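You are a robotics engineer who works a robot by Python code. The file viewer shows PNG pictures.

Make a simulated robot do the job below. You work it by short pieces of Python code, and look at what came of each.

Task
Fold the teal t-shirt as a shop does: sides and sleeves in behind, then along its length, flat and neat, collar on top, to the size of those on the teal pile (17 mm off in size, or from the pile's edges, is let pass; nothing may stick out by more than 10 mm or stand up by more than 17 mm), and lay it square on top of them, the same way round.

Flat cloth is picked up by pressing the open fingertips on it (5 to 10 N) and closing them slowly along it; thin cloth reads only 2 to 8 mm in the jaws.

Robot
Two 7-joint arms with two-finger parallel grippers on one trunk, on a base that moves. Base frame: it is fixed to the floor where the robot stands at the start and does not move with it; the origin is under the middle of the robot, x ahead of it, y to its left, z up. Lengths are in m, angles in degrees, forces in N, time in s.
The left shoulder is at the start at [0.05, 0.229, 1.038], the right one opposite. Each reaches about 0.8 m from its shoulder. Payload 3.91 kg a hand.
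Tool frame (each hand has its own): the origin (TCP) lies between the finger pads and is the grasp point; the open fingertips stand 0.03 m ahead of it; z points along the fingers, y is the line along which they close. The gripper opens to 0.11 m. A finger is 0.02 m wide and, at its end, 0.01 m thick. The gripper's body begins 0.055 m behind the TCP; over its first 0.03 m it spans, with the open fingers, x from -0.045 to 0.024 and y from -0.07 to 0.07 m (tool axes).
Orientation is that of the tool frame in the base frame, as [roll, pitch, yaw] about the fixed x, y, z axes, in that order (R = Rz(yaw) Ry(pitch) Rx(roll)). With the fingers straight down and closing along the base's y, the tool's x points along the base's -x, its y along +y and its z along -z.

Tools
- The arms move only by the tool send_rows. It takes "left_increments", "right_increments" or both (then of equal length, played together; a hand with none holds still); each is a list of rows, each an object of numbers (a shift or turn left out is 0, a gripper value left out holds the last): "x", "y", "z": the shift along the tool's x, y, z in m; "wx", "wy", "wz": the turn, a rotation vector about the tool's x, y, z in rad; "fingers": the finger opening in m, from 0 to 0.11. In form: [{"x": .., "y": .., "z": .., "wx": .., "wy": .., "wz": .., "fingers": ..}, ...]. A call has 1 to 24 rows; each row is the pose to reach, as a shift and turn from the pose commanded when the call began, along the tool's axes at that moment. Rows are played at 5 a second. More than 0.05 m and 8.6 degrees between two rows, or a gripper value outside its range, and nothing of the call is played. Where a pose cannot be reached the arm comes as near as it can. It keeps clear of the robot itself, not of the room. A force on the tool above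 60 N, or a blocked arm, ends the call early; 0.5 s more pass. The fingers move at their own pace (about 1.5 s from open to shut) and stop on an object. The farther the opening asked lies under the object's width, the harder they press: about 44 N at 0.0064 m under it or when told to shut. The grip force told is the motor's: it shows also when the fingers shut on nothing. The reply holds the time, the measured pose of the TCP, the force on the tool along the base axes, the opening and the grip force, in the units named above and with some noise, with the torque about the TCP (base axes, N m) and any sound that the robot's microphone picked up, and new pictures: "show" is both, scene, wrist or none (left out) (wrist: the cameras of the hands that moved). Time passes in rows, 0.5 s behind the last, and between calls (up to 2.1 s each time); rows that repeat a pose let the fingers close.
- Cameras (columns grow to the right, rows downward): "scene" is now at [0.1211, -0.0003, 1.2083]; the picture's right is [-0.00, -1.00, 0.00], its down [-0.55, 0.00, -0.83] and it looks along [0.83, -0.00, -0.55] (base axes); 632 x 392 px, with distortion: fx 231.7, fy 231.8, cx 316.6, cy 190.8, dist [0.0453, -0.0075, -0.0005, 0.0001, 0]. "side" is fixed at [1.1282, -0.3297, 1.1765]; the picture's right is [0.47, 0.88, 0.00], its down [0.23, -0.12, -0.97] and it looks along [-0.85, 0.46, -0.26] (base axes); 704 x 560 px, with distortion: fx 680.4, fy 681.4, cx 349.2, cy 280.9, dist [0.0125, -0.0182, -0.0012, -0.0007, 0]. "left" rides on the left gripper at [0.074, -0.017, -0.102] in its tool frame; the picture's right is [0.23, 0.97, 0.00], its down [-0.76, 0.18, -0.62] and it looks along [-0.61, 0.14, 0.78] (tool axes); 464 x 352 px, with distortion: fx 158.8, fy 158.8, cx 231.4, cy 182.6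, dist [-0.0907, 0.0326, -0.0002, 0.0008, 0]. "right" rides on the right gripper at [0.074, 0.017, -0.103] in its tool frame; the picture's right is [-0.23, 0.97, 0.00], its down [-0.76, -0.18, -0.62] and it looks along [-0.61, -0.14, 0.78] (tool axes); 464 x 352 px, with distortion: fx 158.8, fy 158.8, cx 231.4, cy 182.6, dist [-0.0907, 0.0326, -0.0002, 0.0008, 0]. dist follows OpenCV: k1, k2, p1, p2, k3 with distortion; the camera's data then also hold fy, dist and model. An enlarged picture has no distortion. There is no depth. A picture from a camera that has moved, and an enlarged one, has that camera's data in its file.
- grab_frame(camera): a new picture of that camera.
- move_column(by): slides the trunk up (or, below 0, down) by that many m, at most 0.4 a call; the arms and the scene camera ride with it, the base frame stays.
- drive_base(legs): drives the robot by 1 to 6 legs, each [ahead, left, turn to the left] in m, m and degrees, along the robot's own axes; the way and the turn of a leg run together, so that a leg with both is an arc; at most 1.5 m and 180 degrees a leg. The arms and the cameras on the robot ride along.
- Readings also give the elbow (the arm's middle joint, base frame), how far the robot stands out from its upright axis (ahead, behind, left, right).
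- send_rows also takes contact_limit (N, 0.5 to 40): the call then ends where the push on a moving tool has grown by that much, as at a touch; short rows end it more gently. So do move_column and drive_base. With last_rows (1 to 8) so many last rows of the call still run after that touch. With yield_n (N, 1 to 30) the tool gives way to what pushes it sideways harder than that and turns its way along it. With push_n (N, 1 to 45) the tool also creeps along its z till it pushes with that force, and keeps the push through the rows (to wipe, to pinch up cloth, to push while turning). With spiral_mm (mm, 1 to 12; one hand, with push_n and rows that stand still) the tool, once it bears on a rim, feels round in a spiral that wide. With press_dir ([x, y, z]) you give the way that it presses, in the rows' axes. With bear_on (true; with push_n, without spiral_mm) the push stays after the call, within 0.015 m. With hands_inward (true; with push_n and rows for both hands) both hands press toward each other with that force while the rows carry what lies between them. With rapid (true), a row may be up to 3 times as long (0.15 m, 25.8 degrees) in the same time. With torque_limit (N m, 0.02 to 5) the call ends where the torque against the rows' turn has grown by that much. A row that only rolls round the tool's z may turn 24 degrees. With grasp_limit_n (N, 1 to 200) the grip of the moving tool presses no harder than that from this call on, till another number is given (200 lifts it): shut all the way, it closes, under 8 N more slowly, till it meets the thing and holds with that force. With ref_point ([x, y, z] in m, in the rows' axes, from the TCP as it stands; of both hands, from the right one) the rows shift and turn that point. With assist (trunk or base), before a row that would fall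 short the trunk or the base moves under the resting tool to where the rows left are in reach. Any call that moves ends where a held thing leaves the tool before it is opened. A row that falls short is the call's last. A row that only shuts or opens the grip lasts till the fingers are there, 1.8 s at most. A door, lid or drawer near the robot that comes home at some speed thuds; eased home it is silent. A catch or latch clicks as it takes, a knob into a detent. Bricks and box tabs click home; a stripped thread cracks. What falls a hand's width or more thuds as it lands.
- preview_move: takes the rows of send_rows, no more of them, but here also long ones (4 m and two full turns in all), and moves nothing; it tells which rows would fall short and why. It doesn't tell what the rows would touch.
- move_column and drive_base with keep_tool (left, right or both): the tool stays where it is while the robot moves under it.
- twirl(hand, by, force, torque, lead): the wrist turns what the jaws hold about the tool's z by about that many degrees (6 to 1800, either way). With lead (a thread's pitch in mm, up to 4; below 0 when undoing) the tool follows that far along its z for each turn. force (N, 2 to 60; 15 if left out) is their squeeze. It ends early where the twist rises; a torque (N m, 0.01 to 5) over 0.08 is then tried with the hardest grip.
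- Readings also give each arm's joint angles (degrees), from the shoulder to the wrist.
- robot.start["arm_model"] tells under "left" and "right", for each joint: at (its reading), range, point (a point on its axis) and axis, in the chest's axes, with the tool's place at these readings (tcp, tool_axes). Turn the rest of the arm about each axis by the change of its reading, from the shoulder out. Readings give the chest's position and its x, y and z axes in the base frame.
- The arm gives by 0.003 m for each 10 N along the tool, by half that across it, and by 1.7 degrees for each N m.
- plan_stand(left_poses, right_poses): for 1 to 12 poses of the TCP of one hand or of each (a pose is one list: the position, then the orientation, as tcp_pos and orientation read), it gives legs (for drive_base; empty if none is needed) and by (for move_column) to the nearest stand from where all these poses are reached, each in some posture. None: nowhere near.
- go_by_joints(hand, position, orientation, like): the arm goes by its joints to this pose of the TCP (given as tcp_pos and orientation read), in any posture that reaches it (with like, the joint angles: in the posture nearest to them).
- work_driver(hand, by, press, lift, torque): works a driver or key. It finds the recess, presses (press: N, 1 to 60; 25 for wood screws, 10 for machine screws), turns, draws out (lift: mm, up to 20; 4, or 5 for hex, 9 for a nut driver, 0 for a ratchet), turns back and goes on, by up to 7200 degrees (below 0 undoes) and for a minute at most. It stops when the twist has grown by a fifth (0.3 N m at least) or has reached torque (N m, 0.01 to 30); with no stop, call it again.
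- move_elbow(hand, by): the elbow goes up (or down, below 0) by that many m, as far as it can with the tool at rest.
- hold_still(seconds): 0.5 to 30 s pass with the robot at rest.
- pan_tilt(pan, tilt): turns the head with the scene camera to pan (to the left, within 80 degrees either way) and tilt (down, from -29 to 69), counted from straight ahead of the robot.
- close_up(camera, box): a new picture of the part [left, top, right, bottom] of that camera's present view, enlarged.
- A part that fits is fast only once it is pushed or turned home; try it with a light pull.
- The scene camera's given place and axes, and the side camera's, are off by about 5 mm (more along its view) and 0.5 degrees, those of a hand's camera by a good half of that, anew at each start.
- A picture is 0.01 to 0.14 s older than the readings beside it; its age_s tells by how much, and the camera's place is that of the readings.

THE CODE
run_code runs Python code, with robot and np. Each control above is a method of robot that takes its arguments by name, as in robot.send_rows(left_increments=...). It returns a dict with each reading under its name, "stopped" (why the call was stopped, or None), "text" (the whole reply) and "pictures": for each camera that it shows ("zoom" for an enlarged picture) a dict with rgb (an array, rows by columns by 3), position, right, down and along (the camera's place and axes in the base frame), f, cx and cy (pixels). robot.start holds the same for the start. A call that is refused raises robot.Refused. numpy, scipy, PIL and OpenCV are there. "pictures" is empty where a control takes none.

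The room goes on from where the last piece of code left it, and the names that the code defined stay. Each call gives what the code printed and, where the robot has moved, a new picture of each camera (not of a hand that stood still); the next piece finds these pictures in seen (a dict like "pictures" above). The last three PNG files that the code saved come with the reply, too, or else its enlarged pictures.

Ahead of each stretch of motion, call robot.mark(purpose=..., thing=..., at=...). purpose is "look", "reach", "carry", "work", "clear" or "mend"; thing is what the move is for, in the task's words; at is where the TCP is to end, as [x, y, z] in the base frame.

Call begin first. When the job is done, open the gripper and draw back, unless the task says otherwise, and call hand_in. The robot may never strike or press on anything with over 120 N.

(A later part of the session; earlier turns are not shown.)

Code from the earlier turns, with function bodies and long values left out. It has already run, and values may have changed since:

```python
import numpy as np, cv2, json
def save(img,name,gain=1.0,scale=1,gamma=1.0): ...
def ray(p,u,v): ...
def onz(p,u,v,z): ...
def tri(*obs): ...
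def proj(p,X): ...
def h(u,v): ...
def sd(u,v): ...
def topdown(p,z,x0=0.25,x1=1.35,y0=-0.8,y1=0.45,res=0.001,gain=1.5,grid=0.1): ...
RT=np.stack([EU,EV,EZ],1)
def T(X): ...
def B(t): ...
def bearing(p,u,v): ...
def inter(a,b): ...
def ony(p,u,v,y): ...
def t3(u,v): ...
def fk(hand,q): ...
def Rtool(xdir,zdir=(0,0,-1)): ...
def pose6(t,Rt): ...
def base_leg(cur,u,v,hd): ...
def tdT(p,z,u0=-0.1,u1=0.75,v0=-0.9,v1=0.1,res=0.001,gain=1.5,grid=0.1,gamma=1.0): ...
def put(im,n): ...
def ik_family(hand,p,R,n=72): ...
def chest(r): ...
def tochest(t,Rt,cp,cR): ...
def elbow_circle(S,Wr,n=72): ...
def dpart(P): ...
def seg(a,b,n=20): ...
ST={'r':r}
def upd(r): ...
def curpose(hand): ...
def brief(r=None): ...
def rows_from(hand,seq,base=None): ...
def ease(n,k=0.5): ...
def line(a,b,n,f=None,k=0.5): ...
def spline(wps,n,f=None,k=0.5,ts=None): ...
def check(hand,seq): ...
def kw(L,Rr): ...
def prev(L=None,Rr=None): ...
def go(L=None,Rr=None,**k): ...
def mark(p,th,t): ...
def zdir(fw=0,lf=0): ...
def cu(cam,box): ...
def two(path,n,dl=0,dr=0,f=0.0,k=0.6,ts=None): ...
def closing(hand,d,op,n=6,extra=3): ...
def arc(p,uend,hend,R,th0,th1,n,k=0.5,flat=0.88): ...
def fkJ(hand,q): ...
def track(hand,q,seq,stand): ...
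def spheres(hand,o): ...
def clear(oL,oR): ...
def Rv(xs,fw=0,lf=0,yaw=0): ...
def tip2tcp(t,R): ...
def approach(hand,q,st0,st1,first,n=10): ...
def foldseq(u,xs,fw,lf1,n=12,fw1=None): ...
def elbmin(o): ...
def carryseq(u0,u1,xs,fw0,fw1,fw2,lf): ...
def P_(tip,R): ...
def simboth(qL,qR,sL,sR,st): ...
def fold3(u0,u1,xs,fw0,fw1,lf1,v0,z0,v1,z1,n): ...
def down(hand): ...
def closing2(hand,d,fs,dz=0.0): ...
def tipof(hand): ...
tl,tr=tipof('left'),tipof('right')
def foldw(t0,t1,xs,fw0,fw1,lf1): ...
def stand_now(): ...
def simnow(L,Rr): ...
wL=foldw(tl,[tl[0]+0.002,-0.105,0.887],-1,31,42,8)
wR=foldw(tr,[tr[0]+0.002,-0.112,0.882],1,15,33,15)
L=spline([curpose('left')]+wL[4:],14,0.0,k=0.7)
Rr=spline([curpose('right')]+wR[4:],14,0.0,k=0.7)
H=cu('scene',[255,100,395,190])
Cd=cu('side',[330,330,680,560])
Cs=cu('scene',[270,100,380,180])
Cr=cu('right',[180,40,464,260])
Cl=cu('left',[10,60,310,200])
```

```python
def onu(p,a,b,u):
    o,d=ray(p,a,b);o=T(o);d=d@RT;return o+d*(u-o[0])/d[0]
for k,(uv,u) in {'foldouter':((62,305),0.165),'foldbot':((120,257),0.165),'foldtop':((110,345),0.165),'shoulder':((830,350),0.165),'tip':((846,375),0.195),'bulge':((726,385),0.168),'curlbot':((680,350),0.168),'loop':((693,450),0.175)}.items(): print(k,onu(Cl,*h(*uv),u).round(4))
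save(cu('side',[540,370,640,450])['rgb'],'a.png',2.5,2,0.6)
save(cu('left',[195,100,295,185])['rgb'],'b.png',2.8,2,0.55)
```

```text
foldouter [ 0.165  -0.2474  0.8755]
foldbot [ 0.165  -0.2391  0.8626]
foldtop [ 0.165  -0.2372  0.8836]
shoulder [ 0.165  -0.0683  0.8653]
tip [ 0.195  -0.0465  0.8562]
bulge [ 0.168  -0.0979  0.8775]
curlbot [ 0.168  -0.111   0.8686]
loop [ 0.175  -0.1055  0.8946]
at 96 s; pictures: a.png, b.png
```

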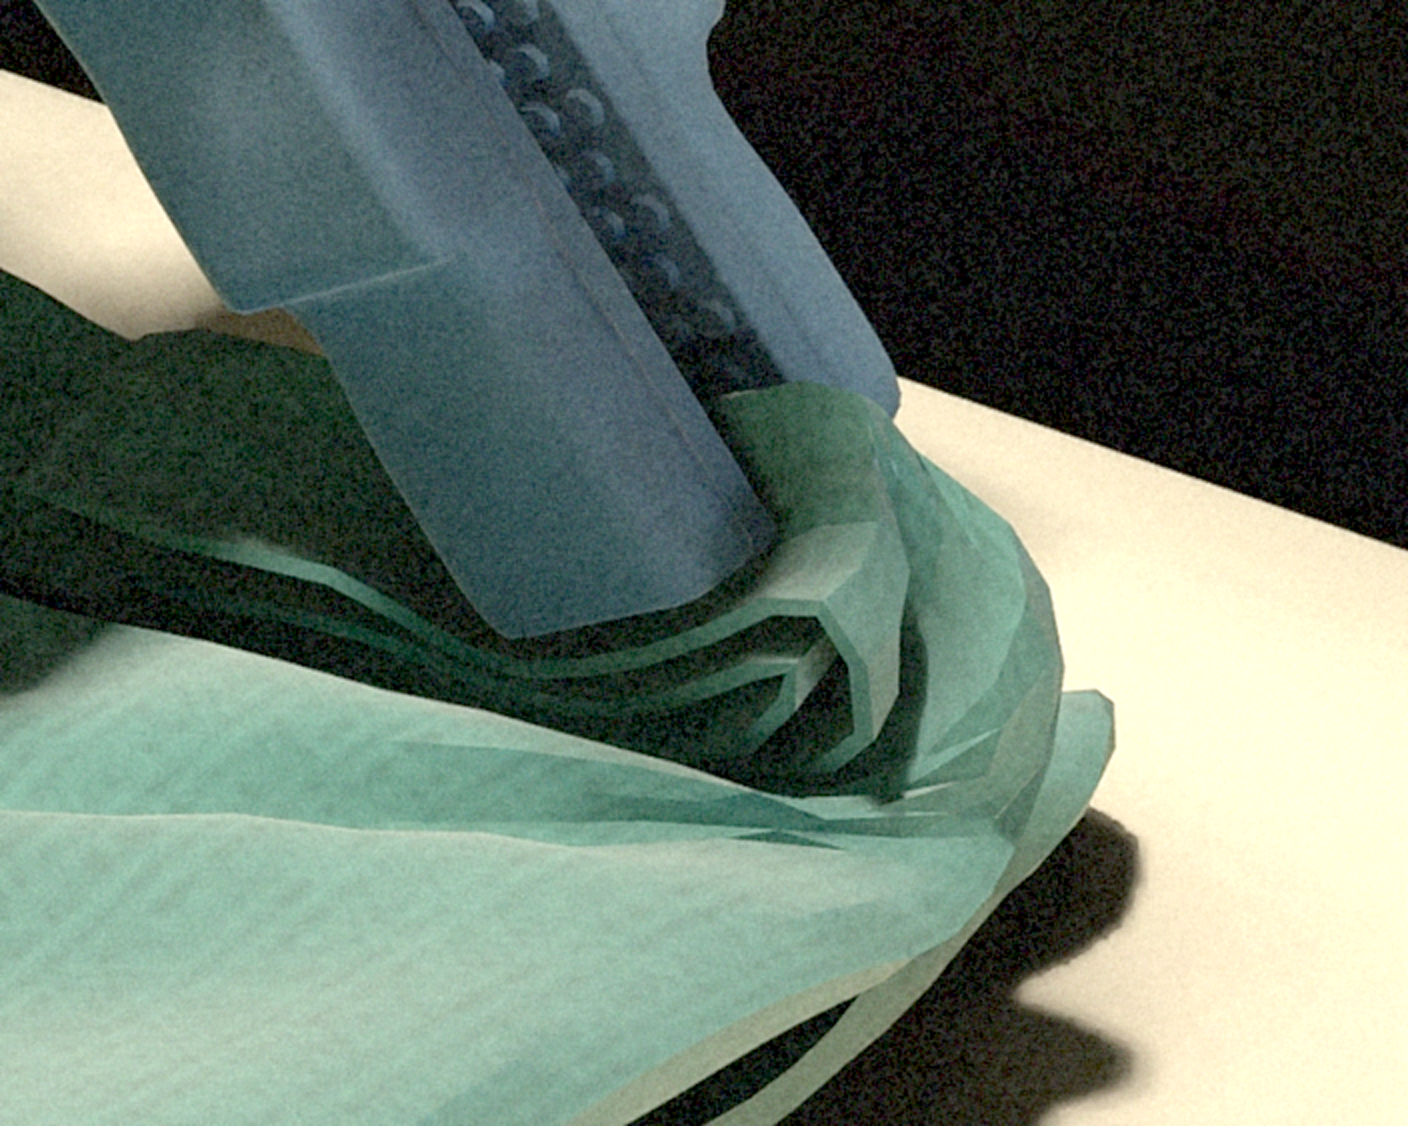

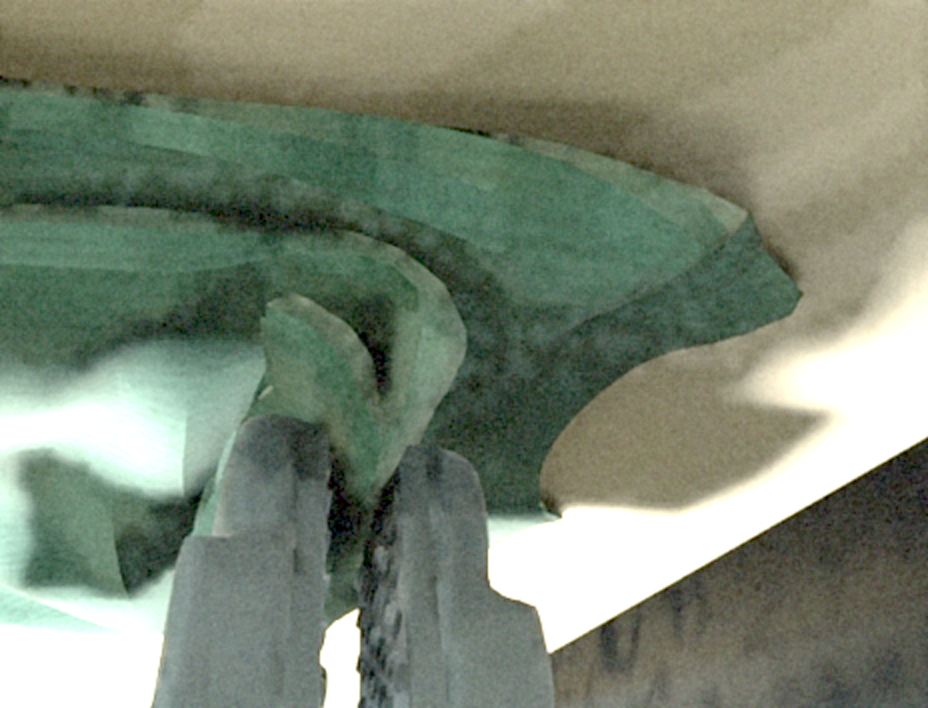

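```python
mark('mend','teal t-shirt: length of the fold',[0.172,-0.126,0.909])
L=spline([curpose('left'),P_([0.192,-0.135,0.925],Rv(-1,41,7)),P_([0.192,-0.168,0.94],Rv(-1,40,6)),P_([0.192,-0.145,0.912],Rv(-1,40,6)),P_([0.192,-0.123,0.886],Rv(-1,40,6))],14,0.0,k=0.5)
Rr=spline([curpose('right'),P_([0.317,-0.147,0.921],Rv(1,31,13)),P_([0.3165,-0.183,0.936],Rv(1,28,11)),P_([0.3165,-0.161,0.908],Rv(1,27,10)),P_([0.3165,-0.139,0.882],Rv(1,27,10))],14,0.0,k=0.5)
simnow(L,Rr);prev(L,Rr);go(L,Rr)
save(cu('side',[330,330,680,560])['rgb'],'c.png',1.8,2,0.7)
H=cu('scene',[255,100,395,190]);put(tdT(H,0.865,0.08,0.42,-0.4,0.03,0.0005,1.8,0.05),'a.png')
put(tdT(cu('right',[150,20,464,260]),0.87,0.15,0.42,-0.35,0.0,0.0004,1.6,0.02),'d.png')
```

```text
err 0.001 0.0 {'arms': 0.034, 'part': 0.057, 'wall': 0.27, 'table': 0.065, 'chest': 0.144}
  qL [ 101.   21. -126.  105. -138.   52.  -90.] elb [-0.09  0.07  1.22]  qR [  95.   -2. -124.   55.  -93.   50.   87.] elb [ 0.1  -0.42  1.19]
[(np.float64(0.0168), np.float64(0.6)), (np.float64(0.0176), np.float64(1.4))] every row is in reach
t 99.7 stopped None base [-0.308 -0.351] 19.0 chest z 1.1737 out [0.67, 0.3, 0.39, 0.3]
  left [ 0.1725 -0.1251  0.9091] z [ 0.65  0.08 -0.76] x [-0.76  0.08 -0.64] F [0.  0.  0.7] gap 0.0065 21.8 elb [-0.088  0.069  1.219] [101.0, 20.8, -126.3, 105.2, -138.2, 51.9, -90.3]
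  right [ 0.3037 -0.1434  0.909 ] z [ 0.45  0.16 -0.88] x [ 0.89 -0.07  0.44] F [ 0.4 -0.5 -0.1] gap 0.0065 15.2 elb [ 0.1   -0.426  1.188] [94.6, -1.2, -122.7, 55.0, -93.9, 50.7, 85.8]
  > left joints allow a turn about the tool's z of: [100.0, -320.0]
  > right joints allow a turn about the tool's z of: [80.0, -250.0]
at 100 s; pictures: scene, right, left, side, c.png, a.png, d.png
```

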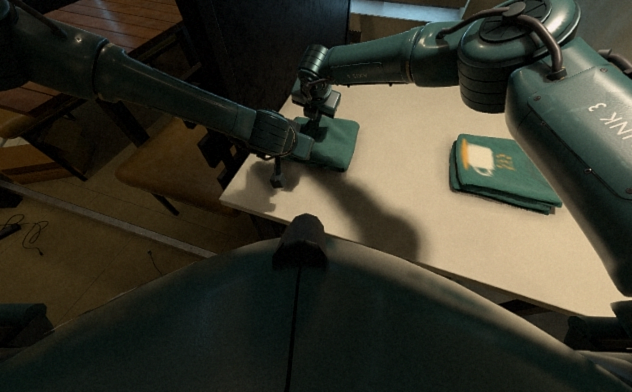

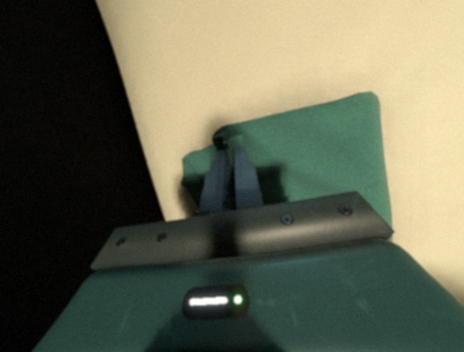

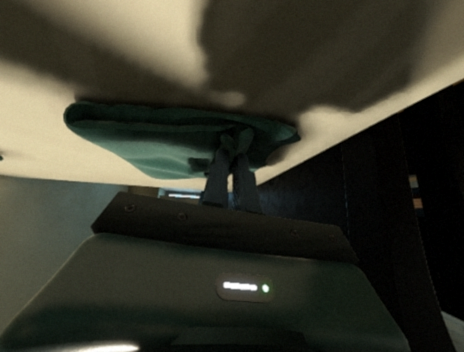

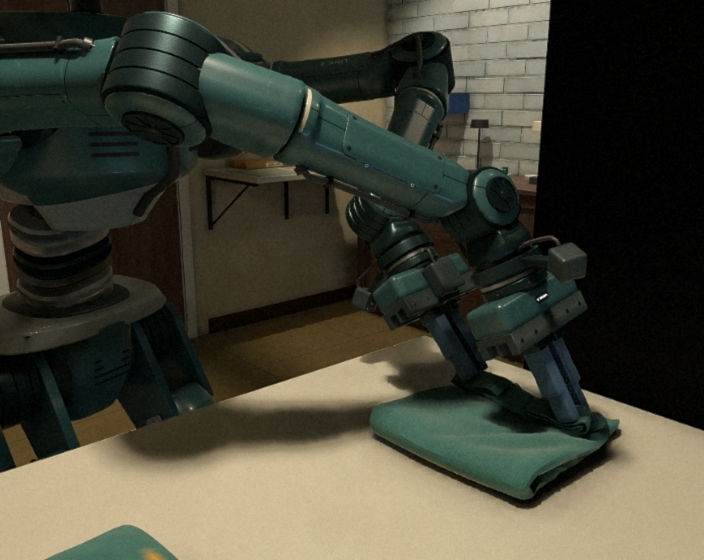

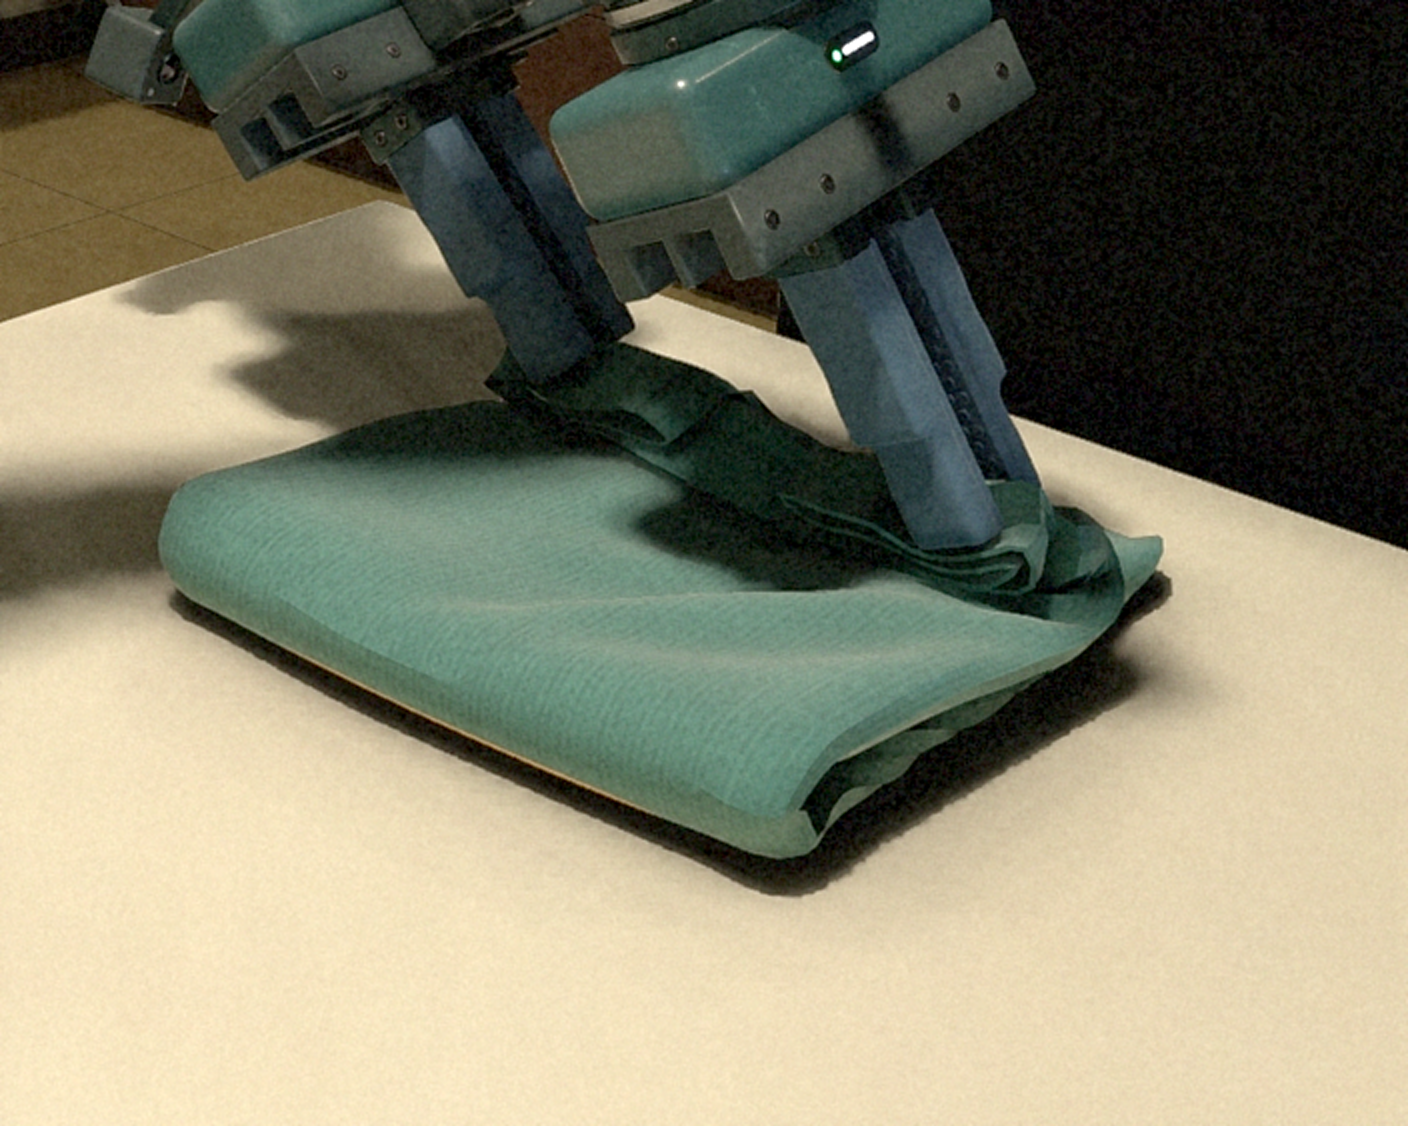

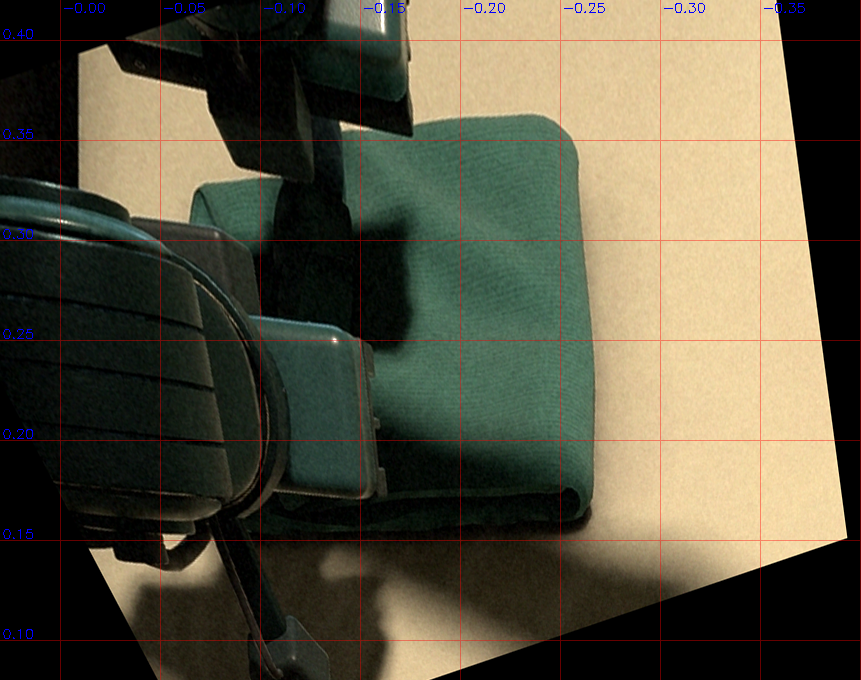

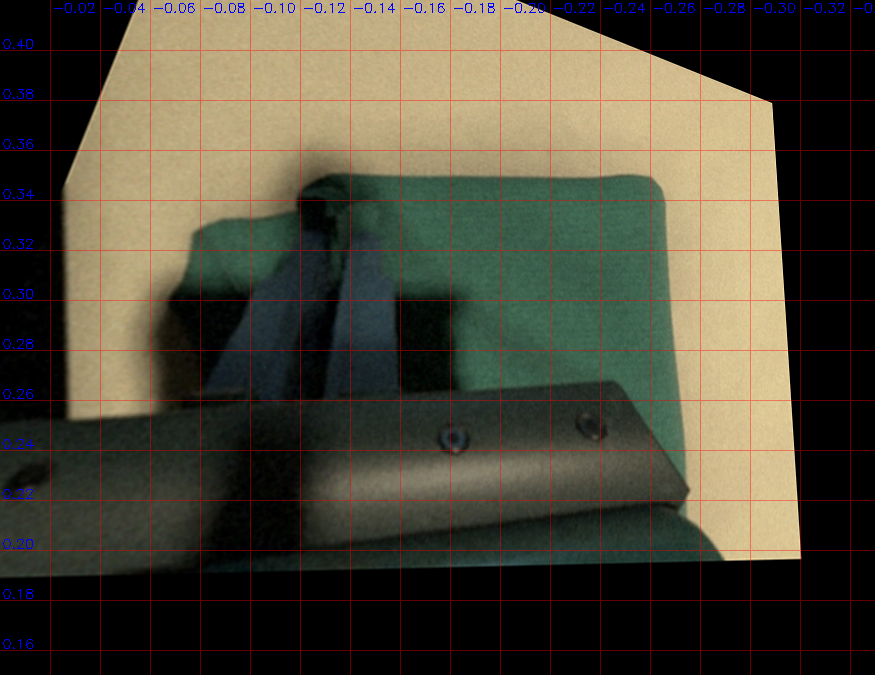

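```python
L=spline([curpose('left'),P_([0.192,-0.165,0.935],Rv(-1,39,5)),P_([0.1915,-0.225,0.985],Rv(-1,37,3)),P_([0.191,-0.305,1.005],Rv(-1,35,0))],12,0.0,k=0.7)
Rr=spline([curpose('right'),P_([0.315,-0.177,0.93],Rv(1,25,8)),P_([0.314,-0.234,0.98],Rv(1,22,5)),P_([0.313,-0.312,0.999],Rv(1,19,0))],12,0.0,k=0.7)
simnow(L,Rr);prev(L,Rr);go(L,Rr)
save(cu('side',[280,280,680,560])['rgb'],'c.png',1.8,2,0.7)
H=cu('scene',[255,100,395,190]);put(tdT(H,0.86,0.08,0.42,-0.4,0.03,0.0005,1.8,0.05),'a.png')
```

```text
err 0.0 0.001 {'arms': 0.051, 'part': 0.073, 'wall': 0.207, 'table': 0.072, 'chest': 0.145}
  qL [ 111.   -1. -109.   95. -107.   63.  -95.] elb [-0.05 -0.04  1.28]  qR [ 114.   25. -121.   81.  -84.   67.   72.] elb [ 0.11 -0.57  1.28]
[(np.float64(0.0268), np.float64(1.0)), (np.float64(0.0257), np.float64(1.7))] every row is in reach
t 102.6 stopped None base [-0.308 -0.351] 19.0 chest z 1.1743 out [0.64, 0.3, 0.3, 0.42]
  left [ 0.1755 -0.3047  1.0307] z [ 0.57 -0.   -0.82] x [-0.82 -0.   -0.57] F [0.1 0.5 0.5] gap 0.0065 22.0 elb [-0.05  -0.043  1.279] [111.0, -0.8, -108.6, 94.7, -106.4, 62.6, -95.0]
  right [ 0.3027 -0.3123  1.0267] z [ 0.33  0.   -0.94] x [ 0.94 -0.    0.33] F [ 0.2 -0.2 -0.3] gap 0.0065 14.5 elb [ 0.105 -0.57   1.281] [113.9, 24.9, -121.6, 81.8, -83.6, 66.9, 72.5]
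  > left joints allow a turn about the tool's z of: [80.0, -300.0]
  > right joints allow a turn about the tool's z of: [100.0, -240.0]
at 103 s; pictures: scene, right, left, side, c.png, a.png
```

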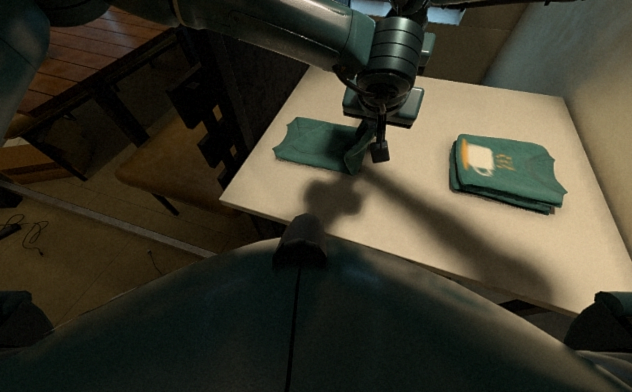

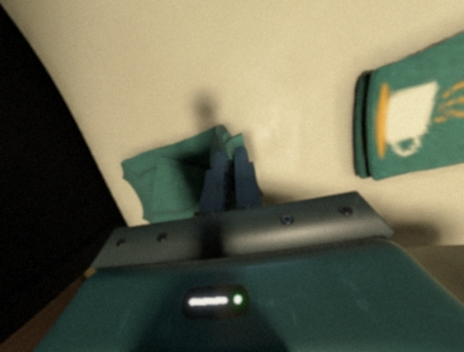

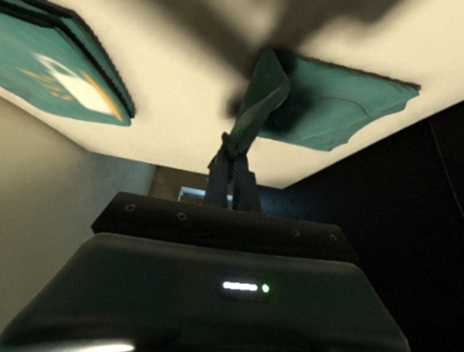

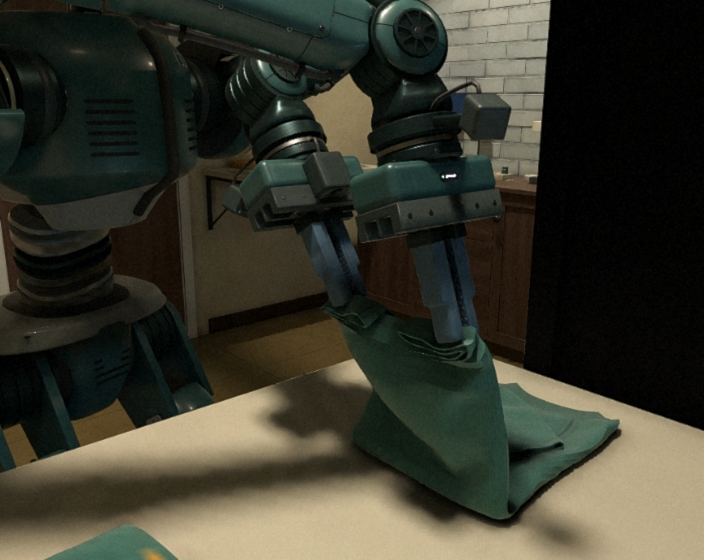

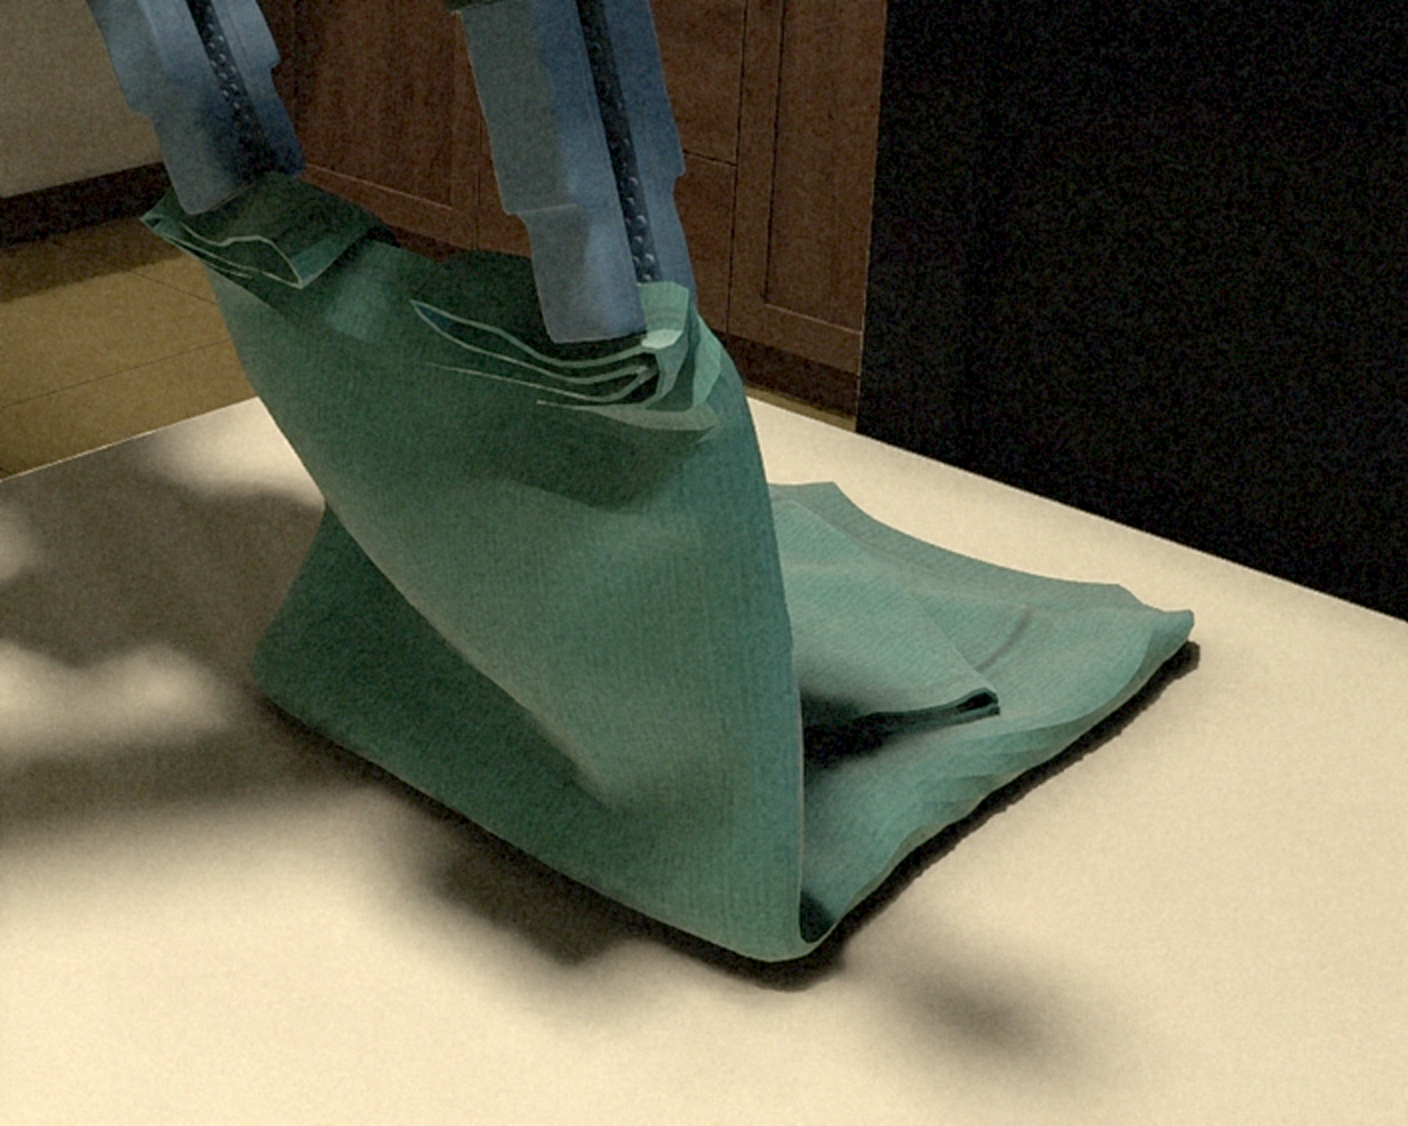

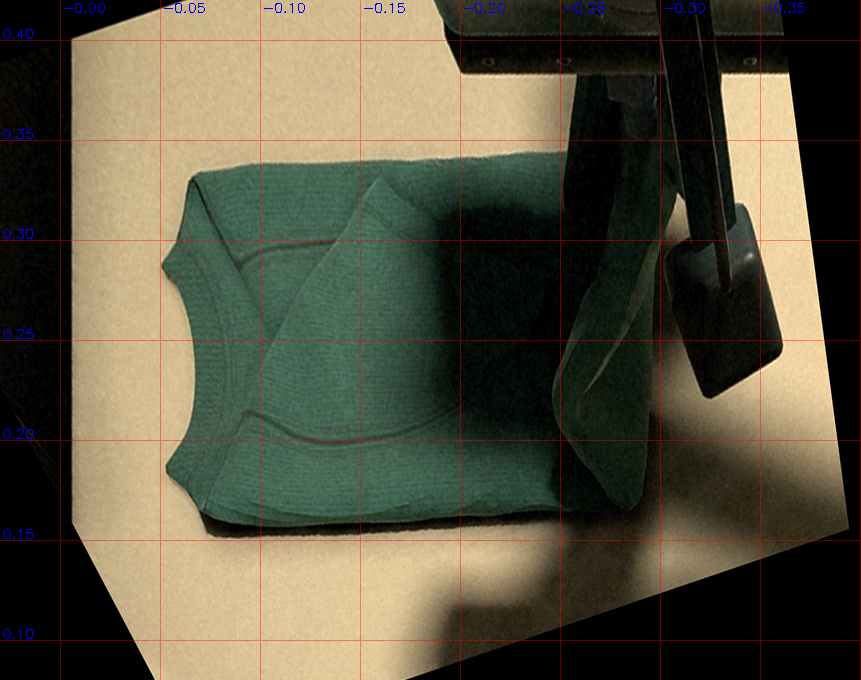

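```python
mark('work','teal t-shirt: fold along its length, hem to collar',[0.169,-0.131,0.909])
L=spline([curpose('left'),P_([0.192,-0.26,1.008],Rv(-1,35,0)),P_([0.190,-0.20,0.972],Rv(-1,35,2)),P_([0.188,-0.155,0.922],Rv(-1,36,3)),P_([0.187,-0.131,0.886],Rv(-1,36,4))],14,0.0,k=0.7)
Rr=spline([curpose('right'),P_([0.315,-0.267,1.001],Rv(1,19,1)),P_([0.313,-0.207,0.966],Rv(1,20,4)),P_([0.311,-0.162,0.917],Rv(1,21,7)),P_([0.310,-0.138,0.881],Rv(1,21,8))],14,0.0,k=0.7)
simnow(L,Rr);prev(L,Rr);go(L,Rr)
save(cu('side',[330,330,680,560])['rgb'],'c.png',1.8,2,0.7)
H=cu('scene',[255,100,395,190]);put(tdT(H,0.865,0.08,0.42,-0.4,0.03,0.0005,1.8,0.05),'a.png')
put(tdT(cu('right',[150,20,464,260]),0.87,0.15,0.42,-0.35,0.0,0.0004,1.6,0.02),'d.png')
```

```text
err 0.001 0.001 {'arms': 0.055, 'part': 0.073, 'wall': 0.213, 'table': 0.077, 'chest': 0.146}
  qL [ 101.   21. -124.  104. -130.   51.  -95.] elb [-0.09  0.07  1.22]  qR [  93.   -3. -120.   49.  -86.   55.   76.] elb [ 0.1  -0.42  1.18]
[(np.float64(0.0234), np.float64(0.6)), (np.float64(0.0232), np.float64(1.1))] every row is in reach
t 106.3 stopped None base [-0.308 -0.351] 19.0 chest z 1.1748 out [0.68, 0.3, 0.39, 0.3]
  left [ 0.1688 -0.1326  0.9096] z [ 0.59  0.06 -0.81] x [-0.81  0.04 -0.58] F [-0.6  0.1  1.1] gap 0.0065 22.1 elb [-0.087  0.069  1.22 ] [101.0, 20.7, -124.4, 104.0, -130.3, 50.9, -94.4]
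  right [ 0.2985 -0.1418  0.9086] z [ 0.36  0.13 -0.93] x [ 0.93 -0.05  0.35] F [ 0.5 -0.6 -0.2] gap 0.0065 15.1 elb [ 0.097 -0.418  1.179] [92.6, -2.8, -119.3, 48.5, -86.6, 55.9, 75.7]
  > left joints allow a turn about the tool's z of: [100.0, -320.0]
  > right joints allow a turn about the tool's z of: [100.0, -240.0]
at 108 s; pictures: scene, right, left, side, c.png, a.png, d.png
```

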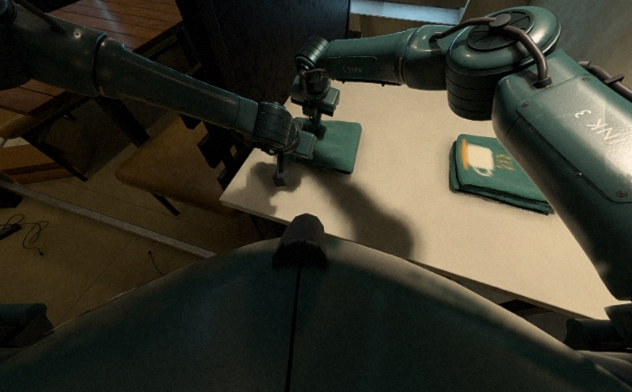

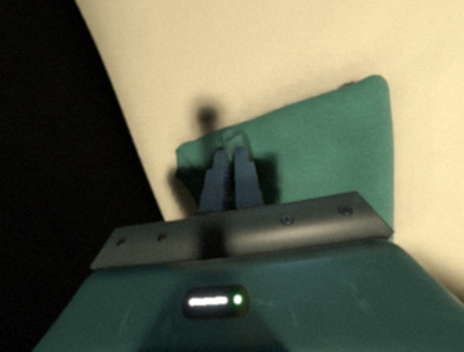

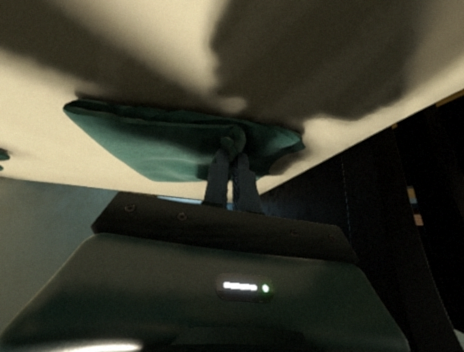

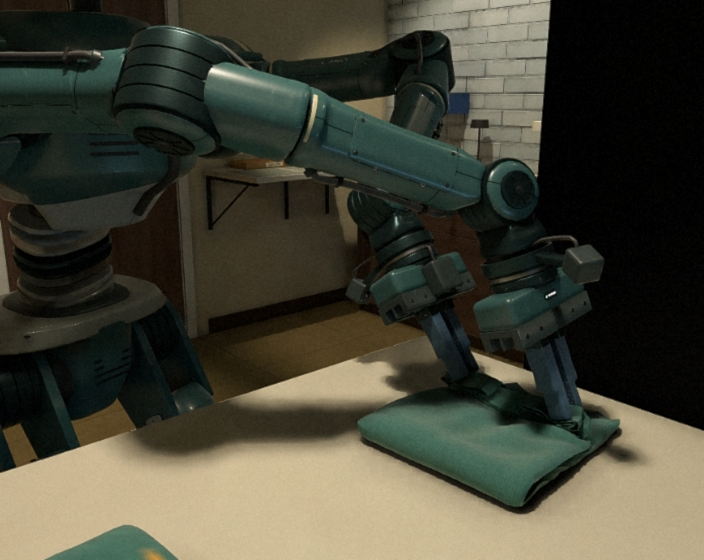

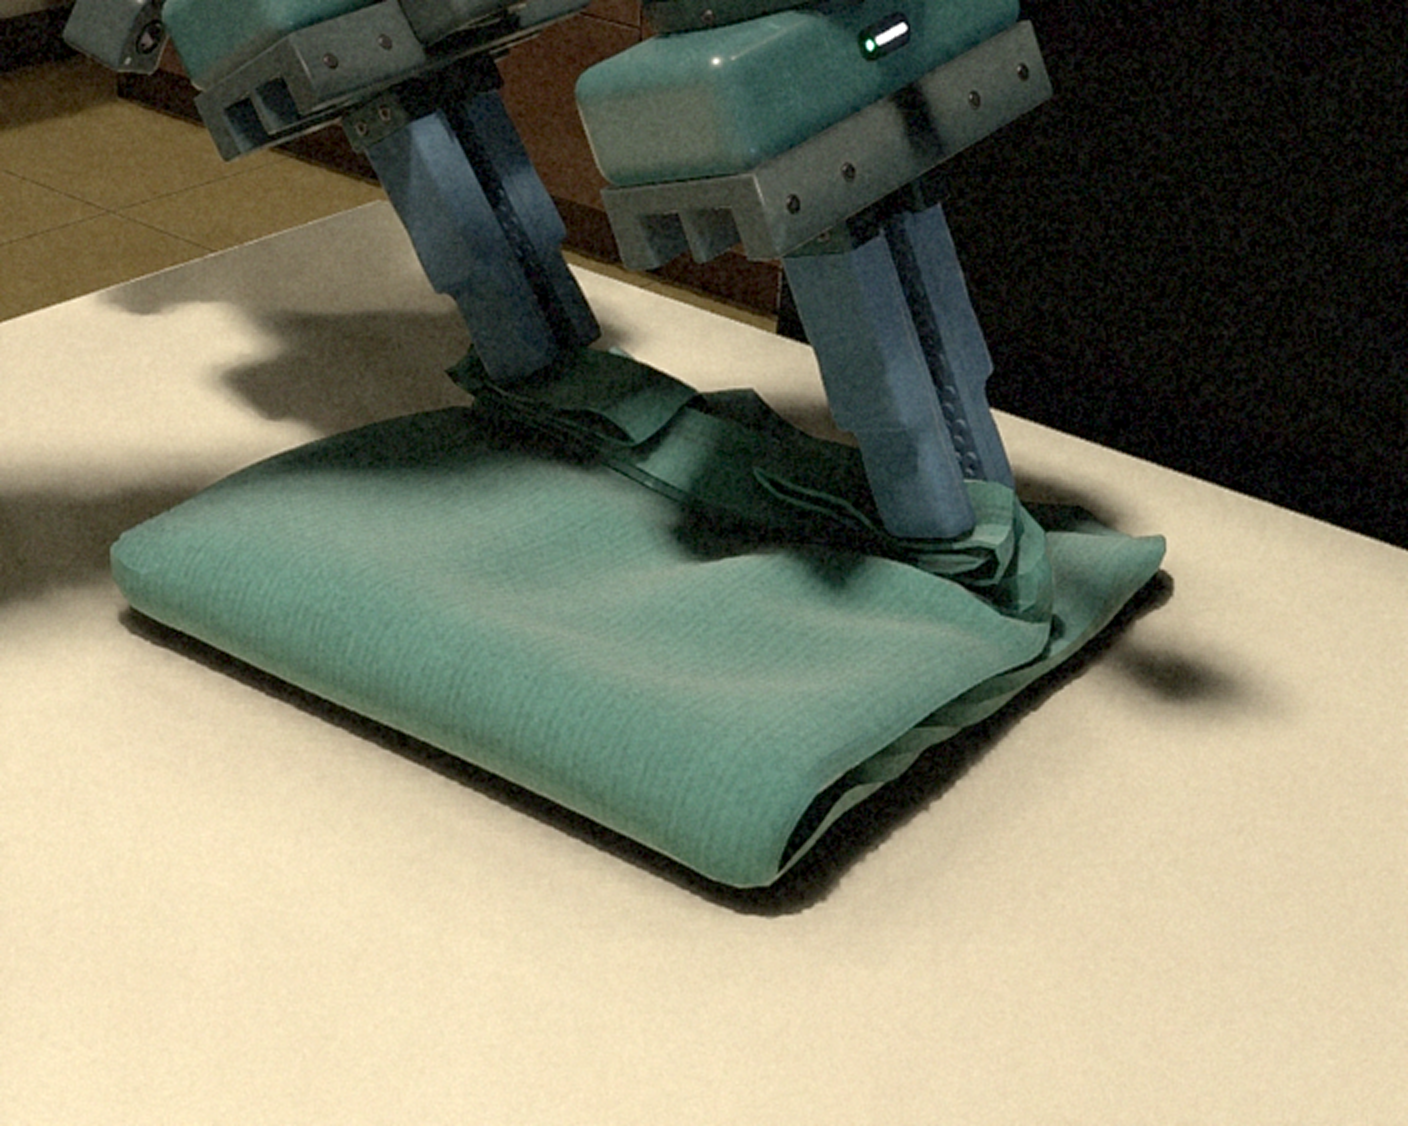

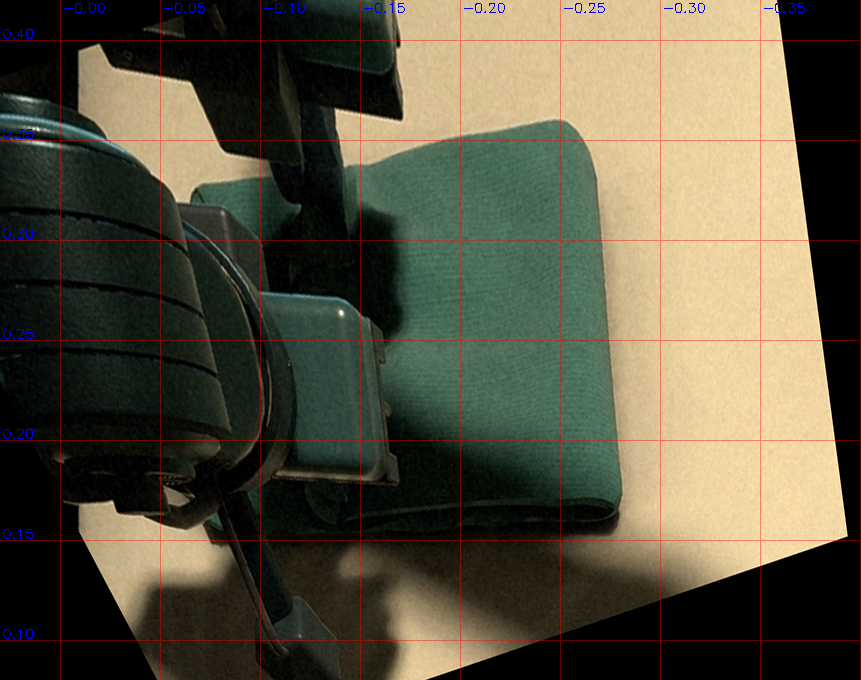

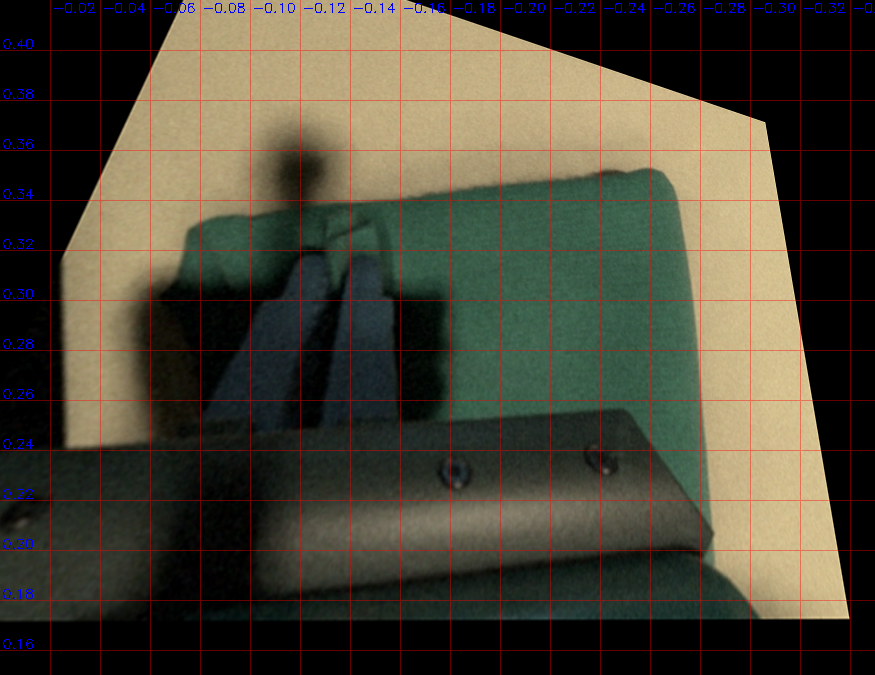

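```python
mark('work','teal t-shirt: smooth the hem flat',[0.16,-0.07,0.905])
L=line(curpose('left'),P_([0.187,-0.134,0.893],Rv(-1,36,16)),4,None);Rr=line(curpose('right'),P_([0.310,-0.141,0.888],Rv(1,24,20)),4,None)
fs=[0.016,0.028,0.04,0.04]
L=[(p,R,f) for (p,R,_),f in zip(L,fs)];Rr=[(p,R,f) for (p,R,_),f in zip(Rr,fs)]
simnow(L,Rr);prev(L,Rr);go(L,Rr)
save(cu('side',[430,350,640,470])['rgb'],'c.png',2.4,2,0.6)
save(cu('left',[170,90,320,200])['rgb'],'a.png',2.8,2,0.55)
save(cu('right',[160,100,310,210])['rgb'],'b.png',2.0,2,0.6)
```

```text
err 0.0 0.0 {'arms': 0.047, 'part': 0.077, 'wall': 0.274, 'table': 0.077, 'chest': 0.151}
  qL [ 103.   13. -126.  103. -129.   61.  -95.] elb [-0.07  0.03  1.23]  qR [  96.    6. -121.   64.  -95.   42.   91.] elb [ 0.11 -0.46  1.2 ]
[(np.float64(0.0032), np.float64(3.7)), (np.float64(0.003), np.float64(3.8))] every row is in reach
t 108.9 stopped None base [-0.308 -0.351] 19.0 chest z 1.1742 out [0.67, 0.3, 0.34, 0.32]
  left [ 0.1692 -0.1404  0.9169] z [ 0.59  0.23 -0.78] x [-0.81  0.16 -0.56] F [0.1 0.3 0.4] gap 0.0403 0.0 elb [-0.066  0.033  1.233] [103.3, 12.9, -126.1, 102.9, -128.7, 61.4, -95.4]
  right [ 0.2974 -0.1506  0.914 ] z [ 0.41  0.32 -0.86] x [ 0.91 -0.14  0.38] F [ 0.6 -0.7 -0.5] gap 0.0403 0.1 elb [ 0.113 -0.463  1.199] [96.6, 6.0, -122.9, 64.9, -94.3, 40.5, 91.5]
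  > left joints allow a turn about the tool's z of: [90.0, -310.0]
  > right joints allow a turn about the tool's z of: [80.0, -260.0]
at 109 s; pictures: scene, right, left, side, c.png, a.png, b.png
```

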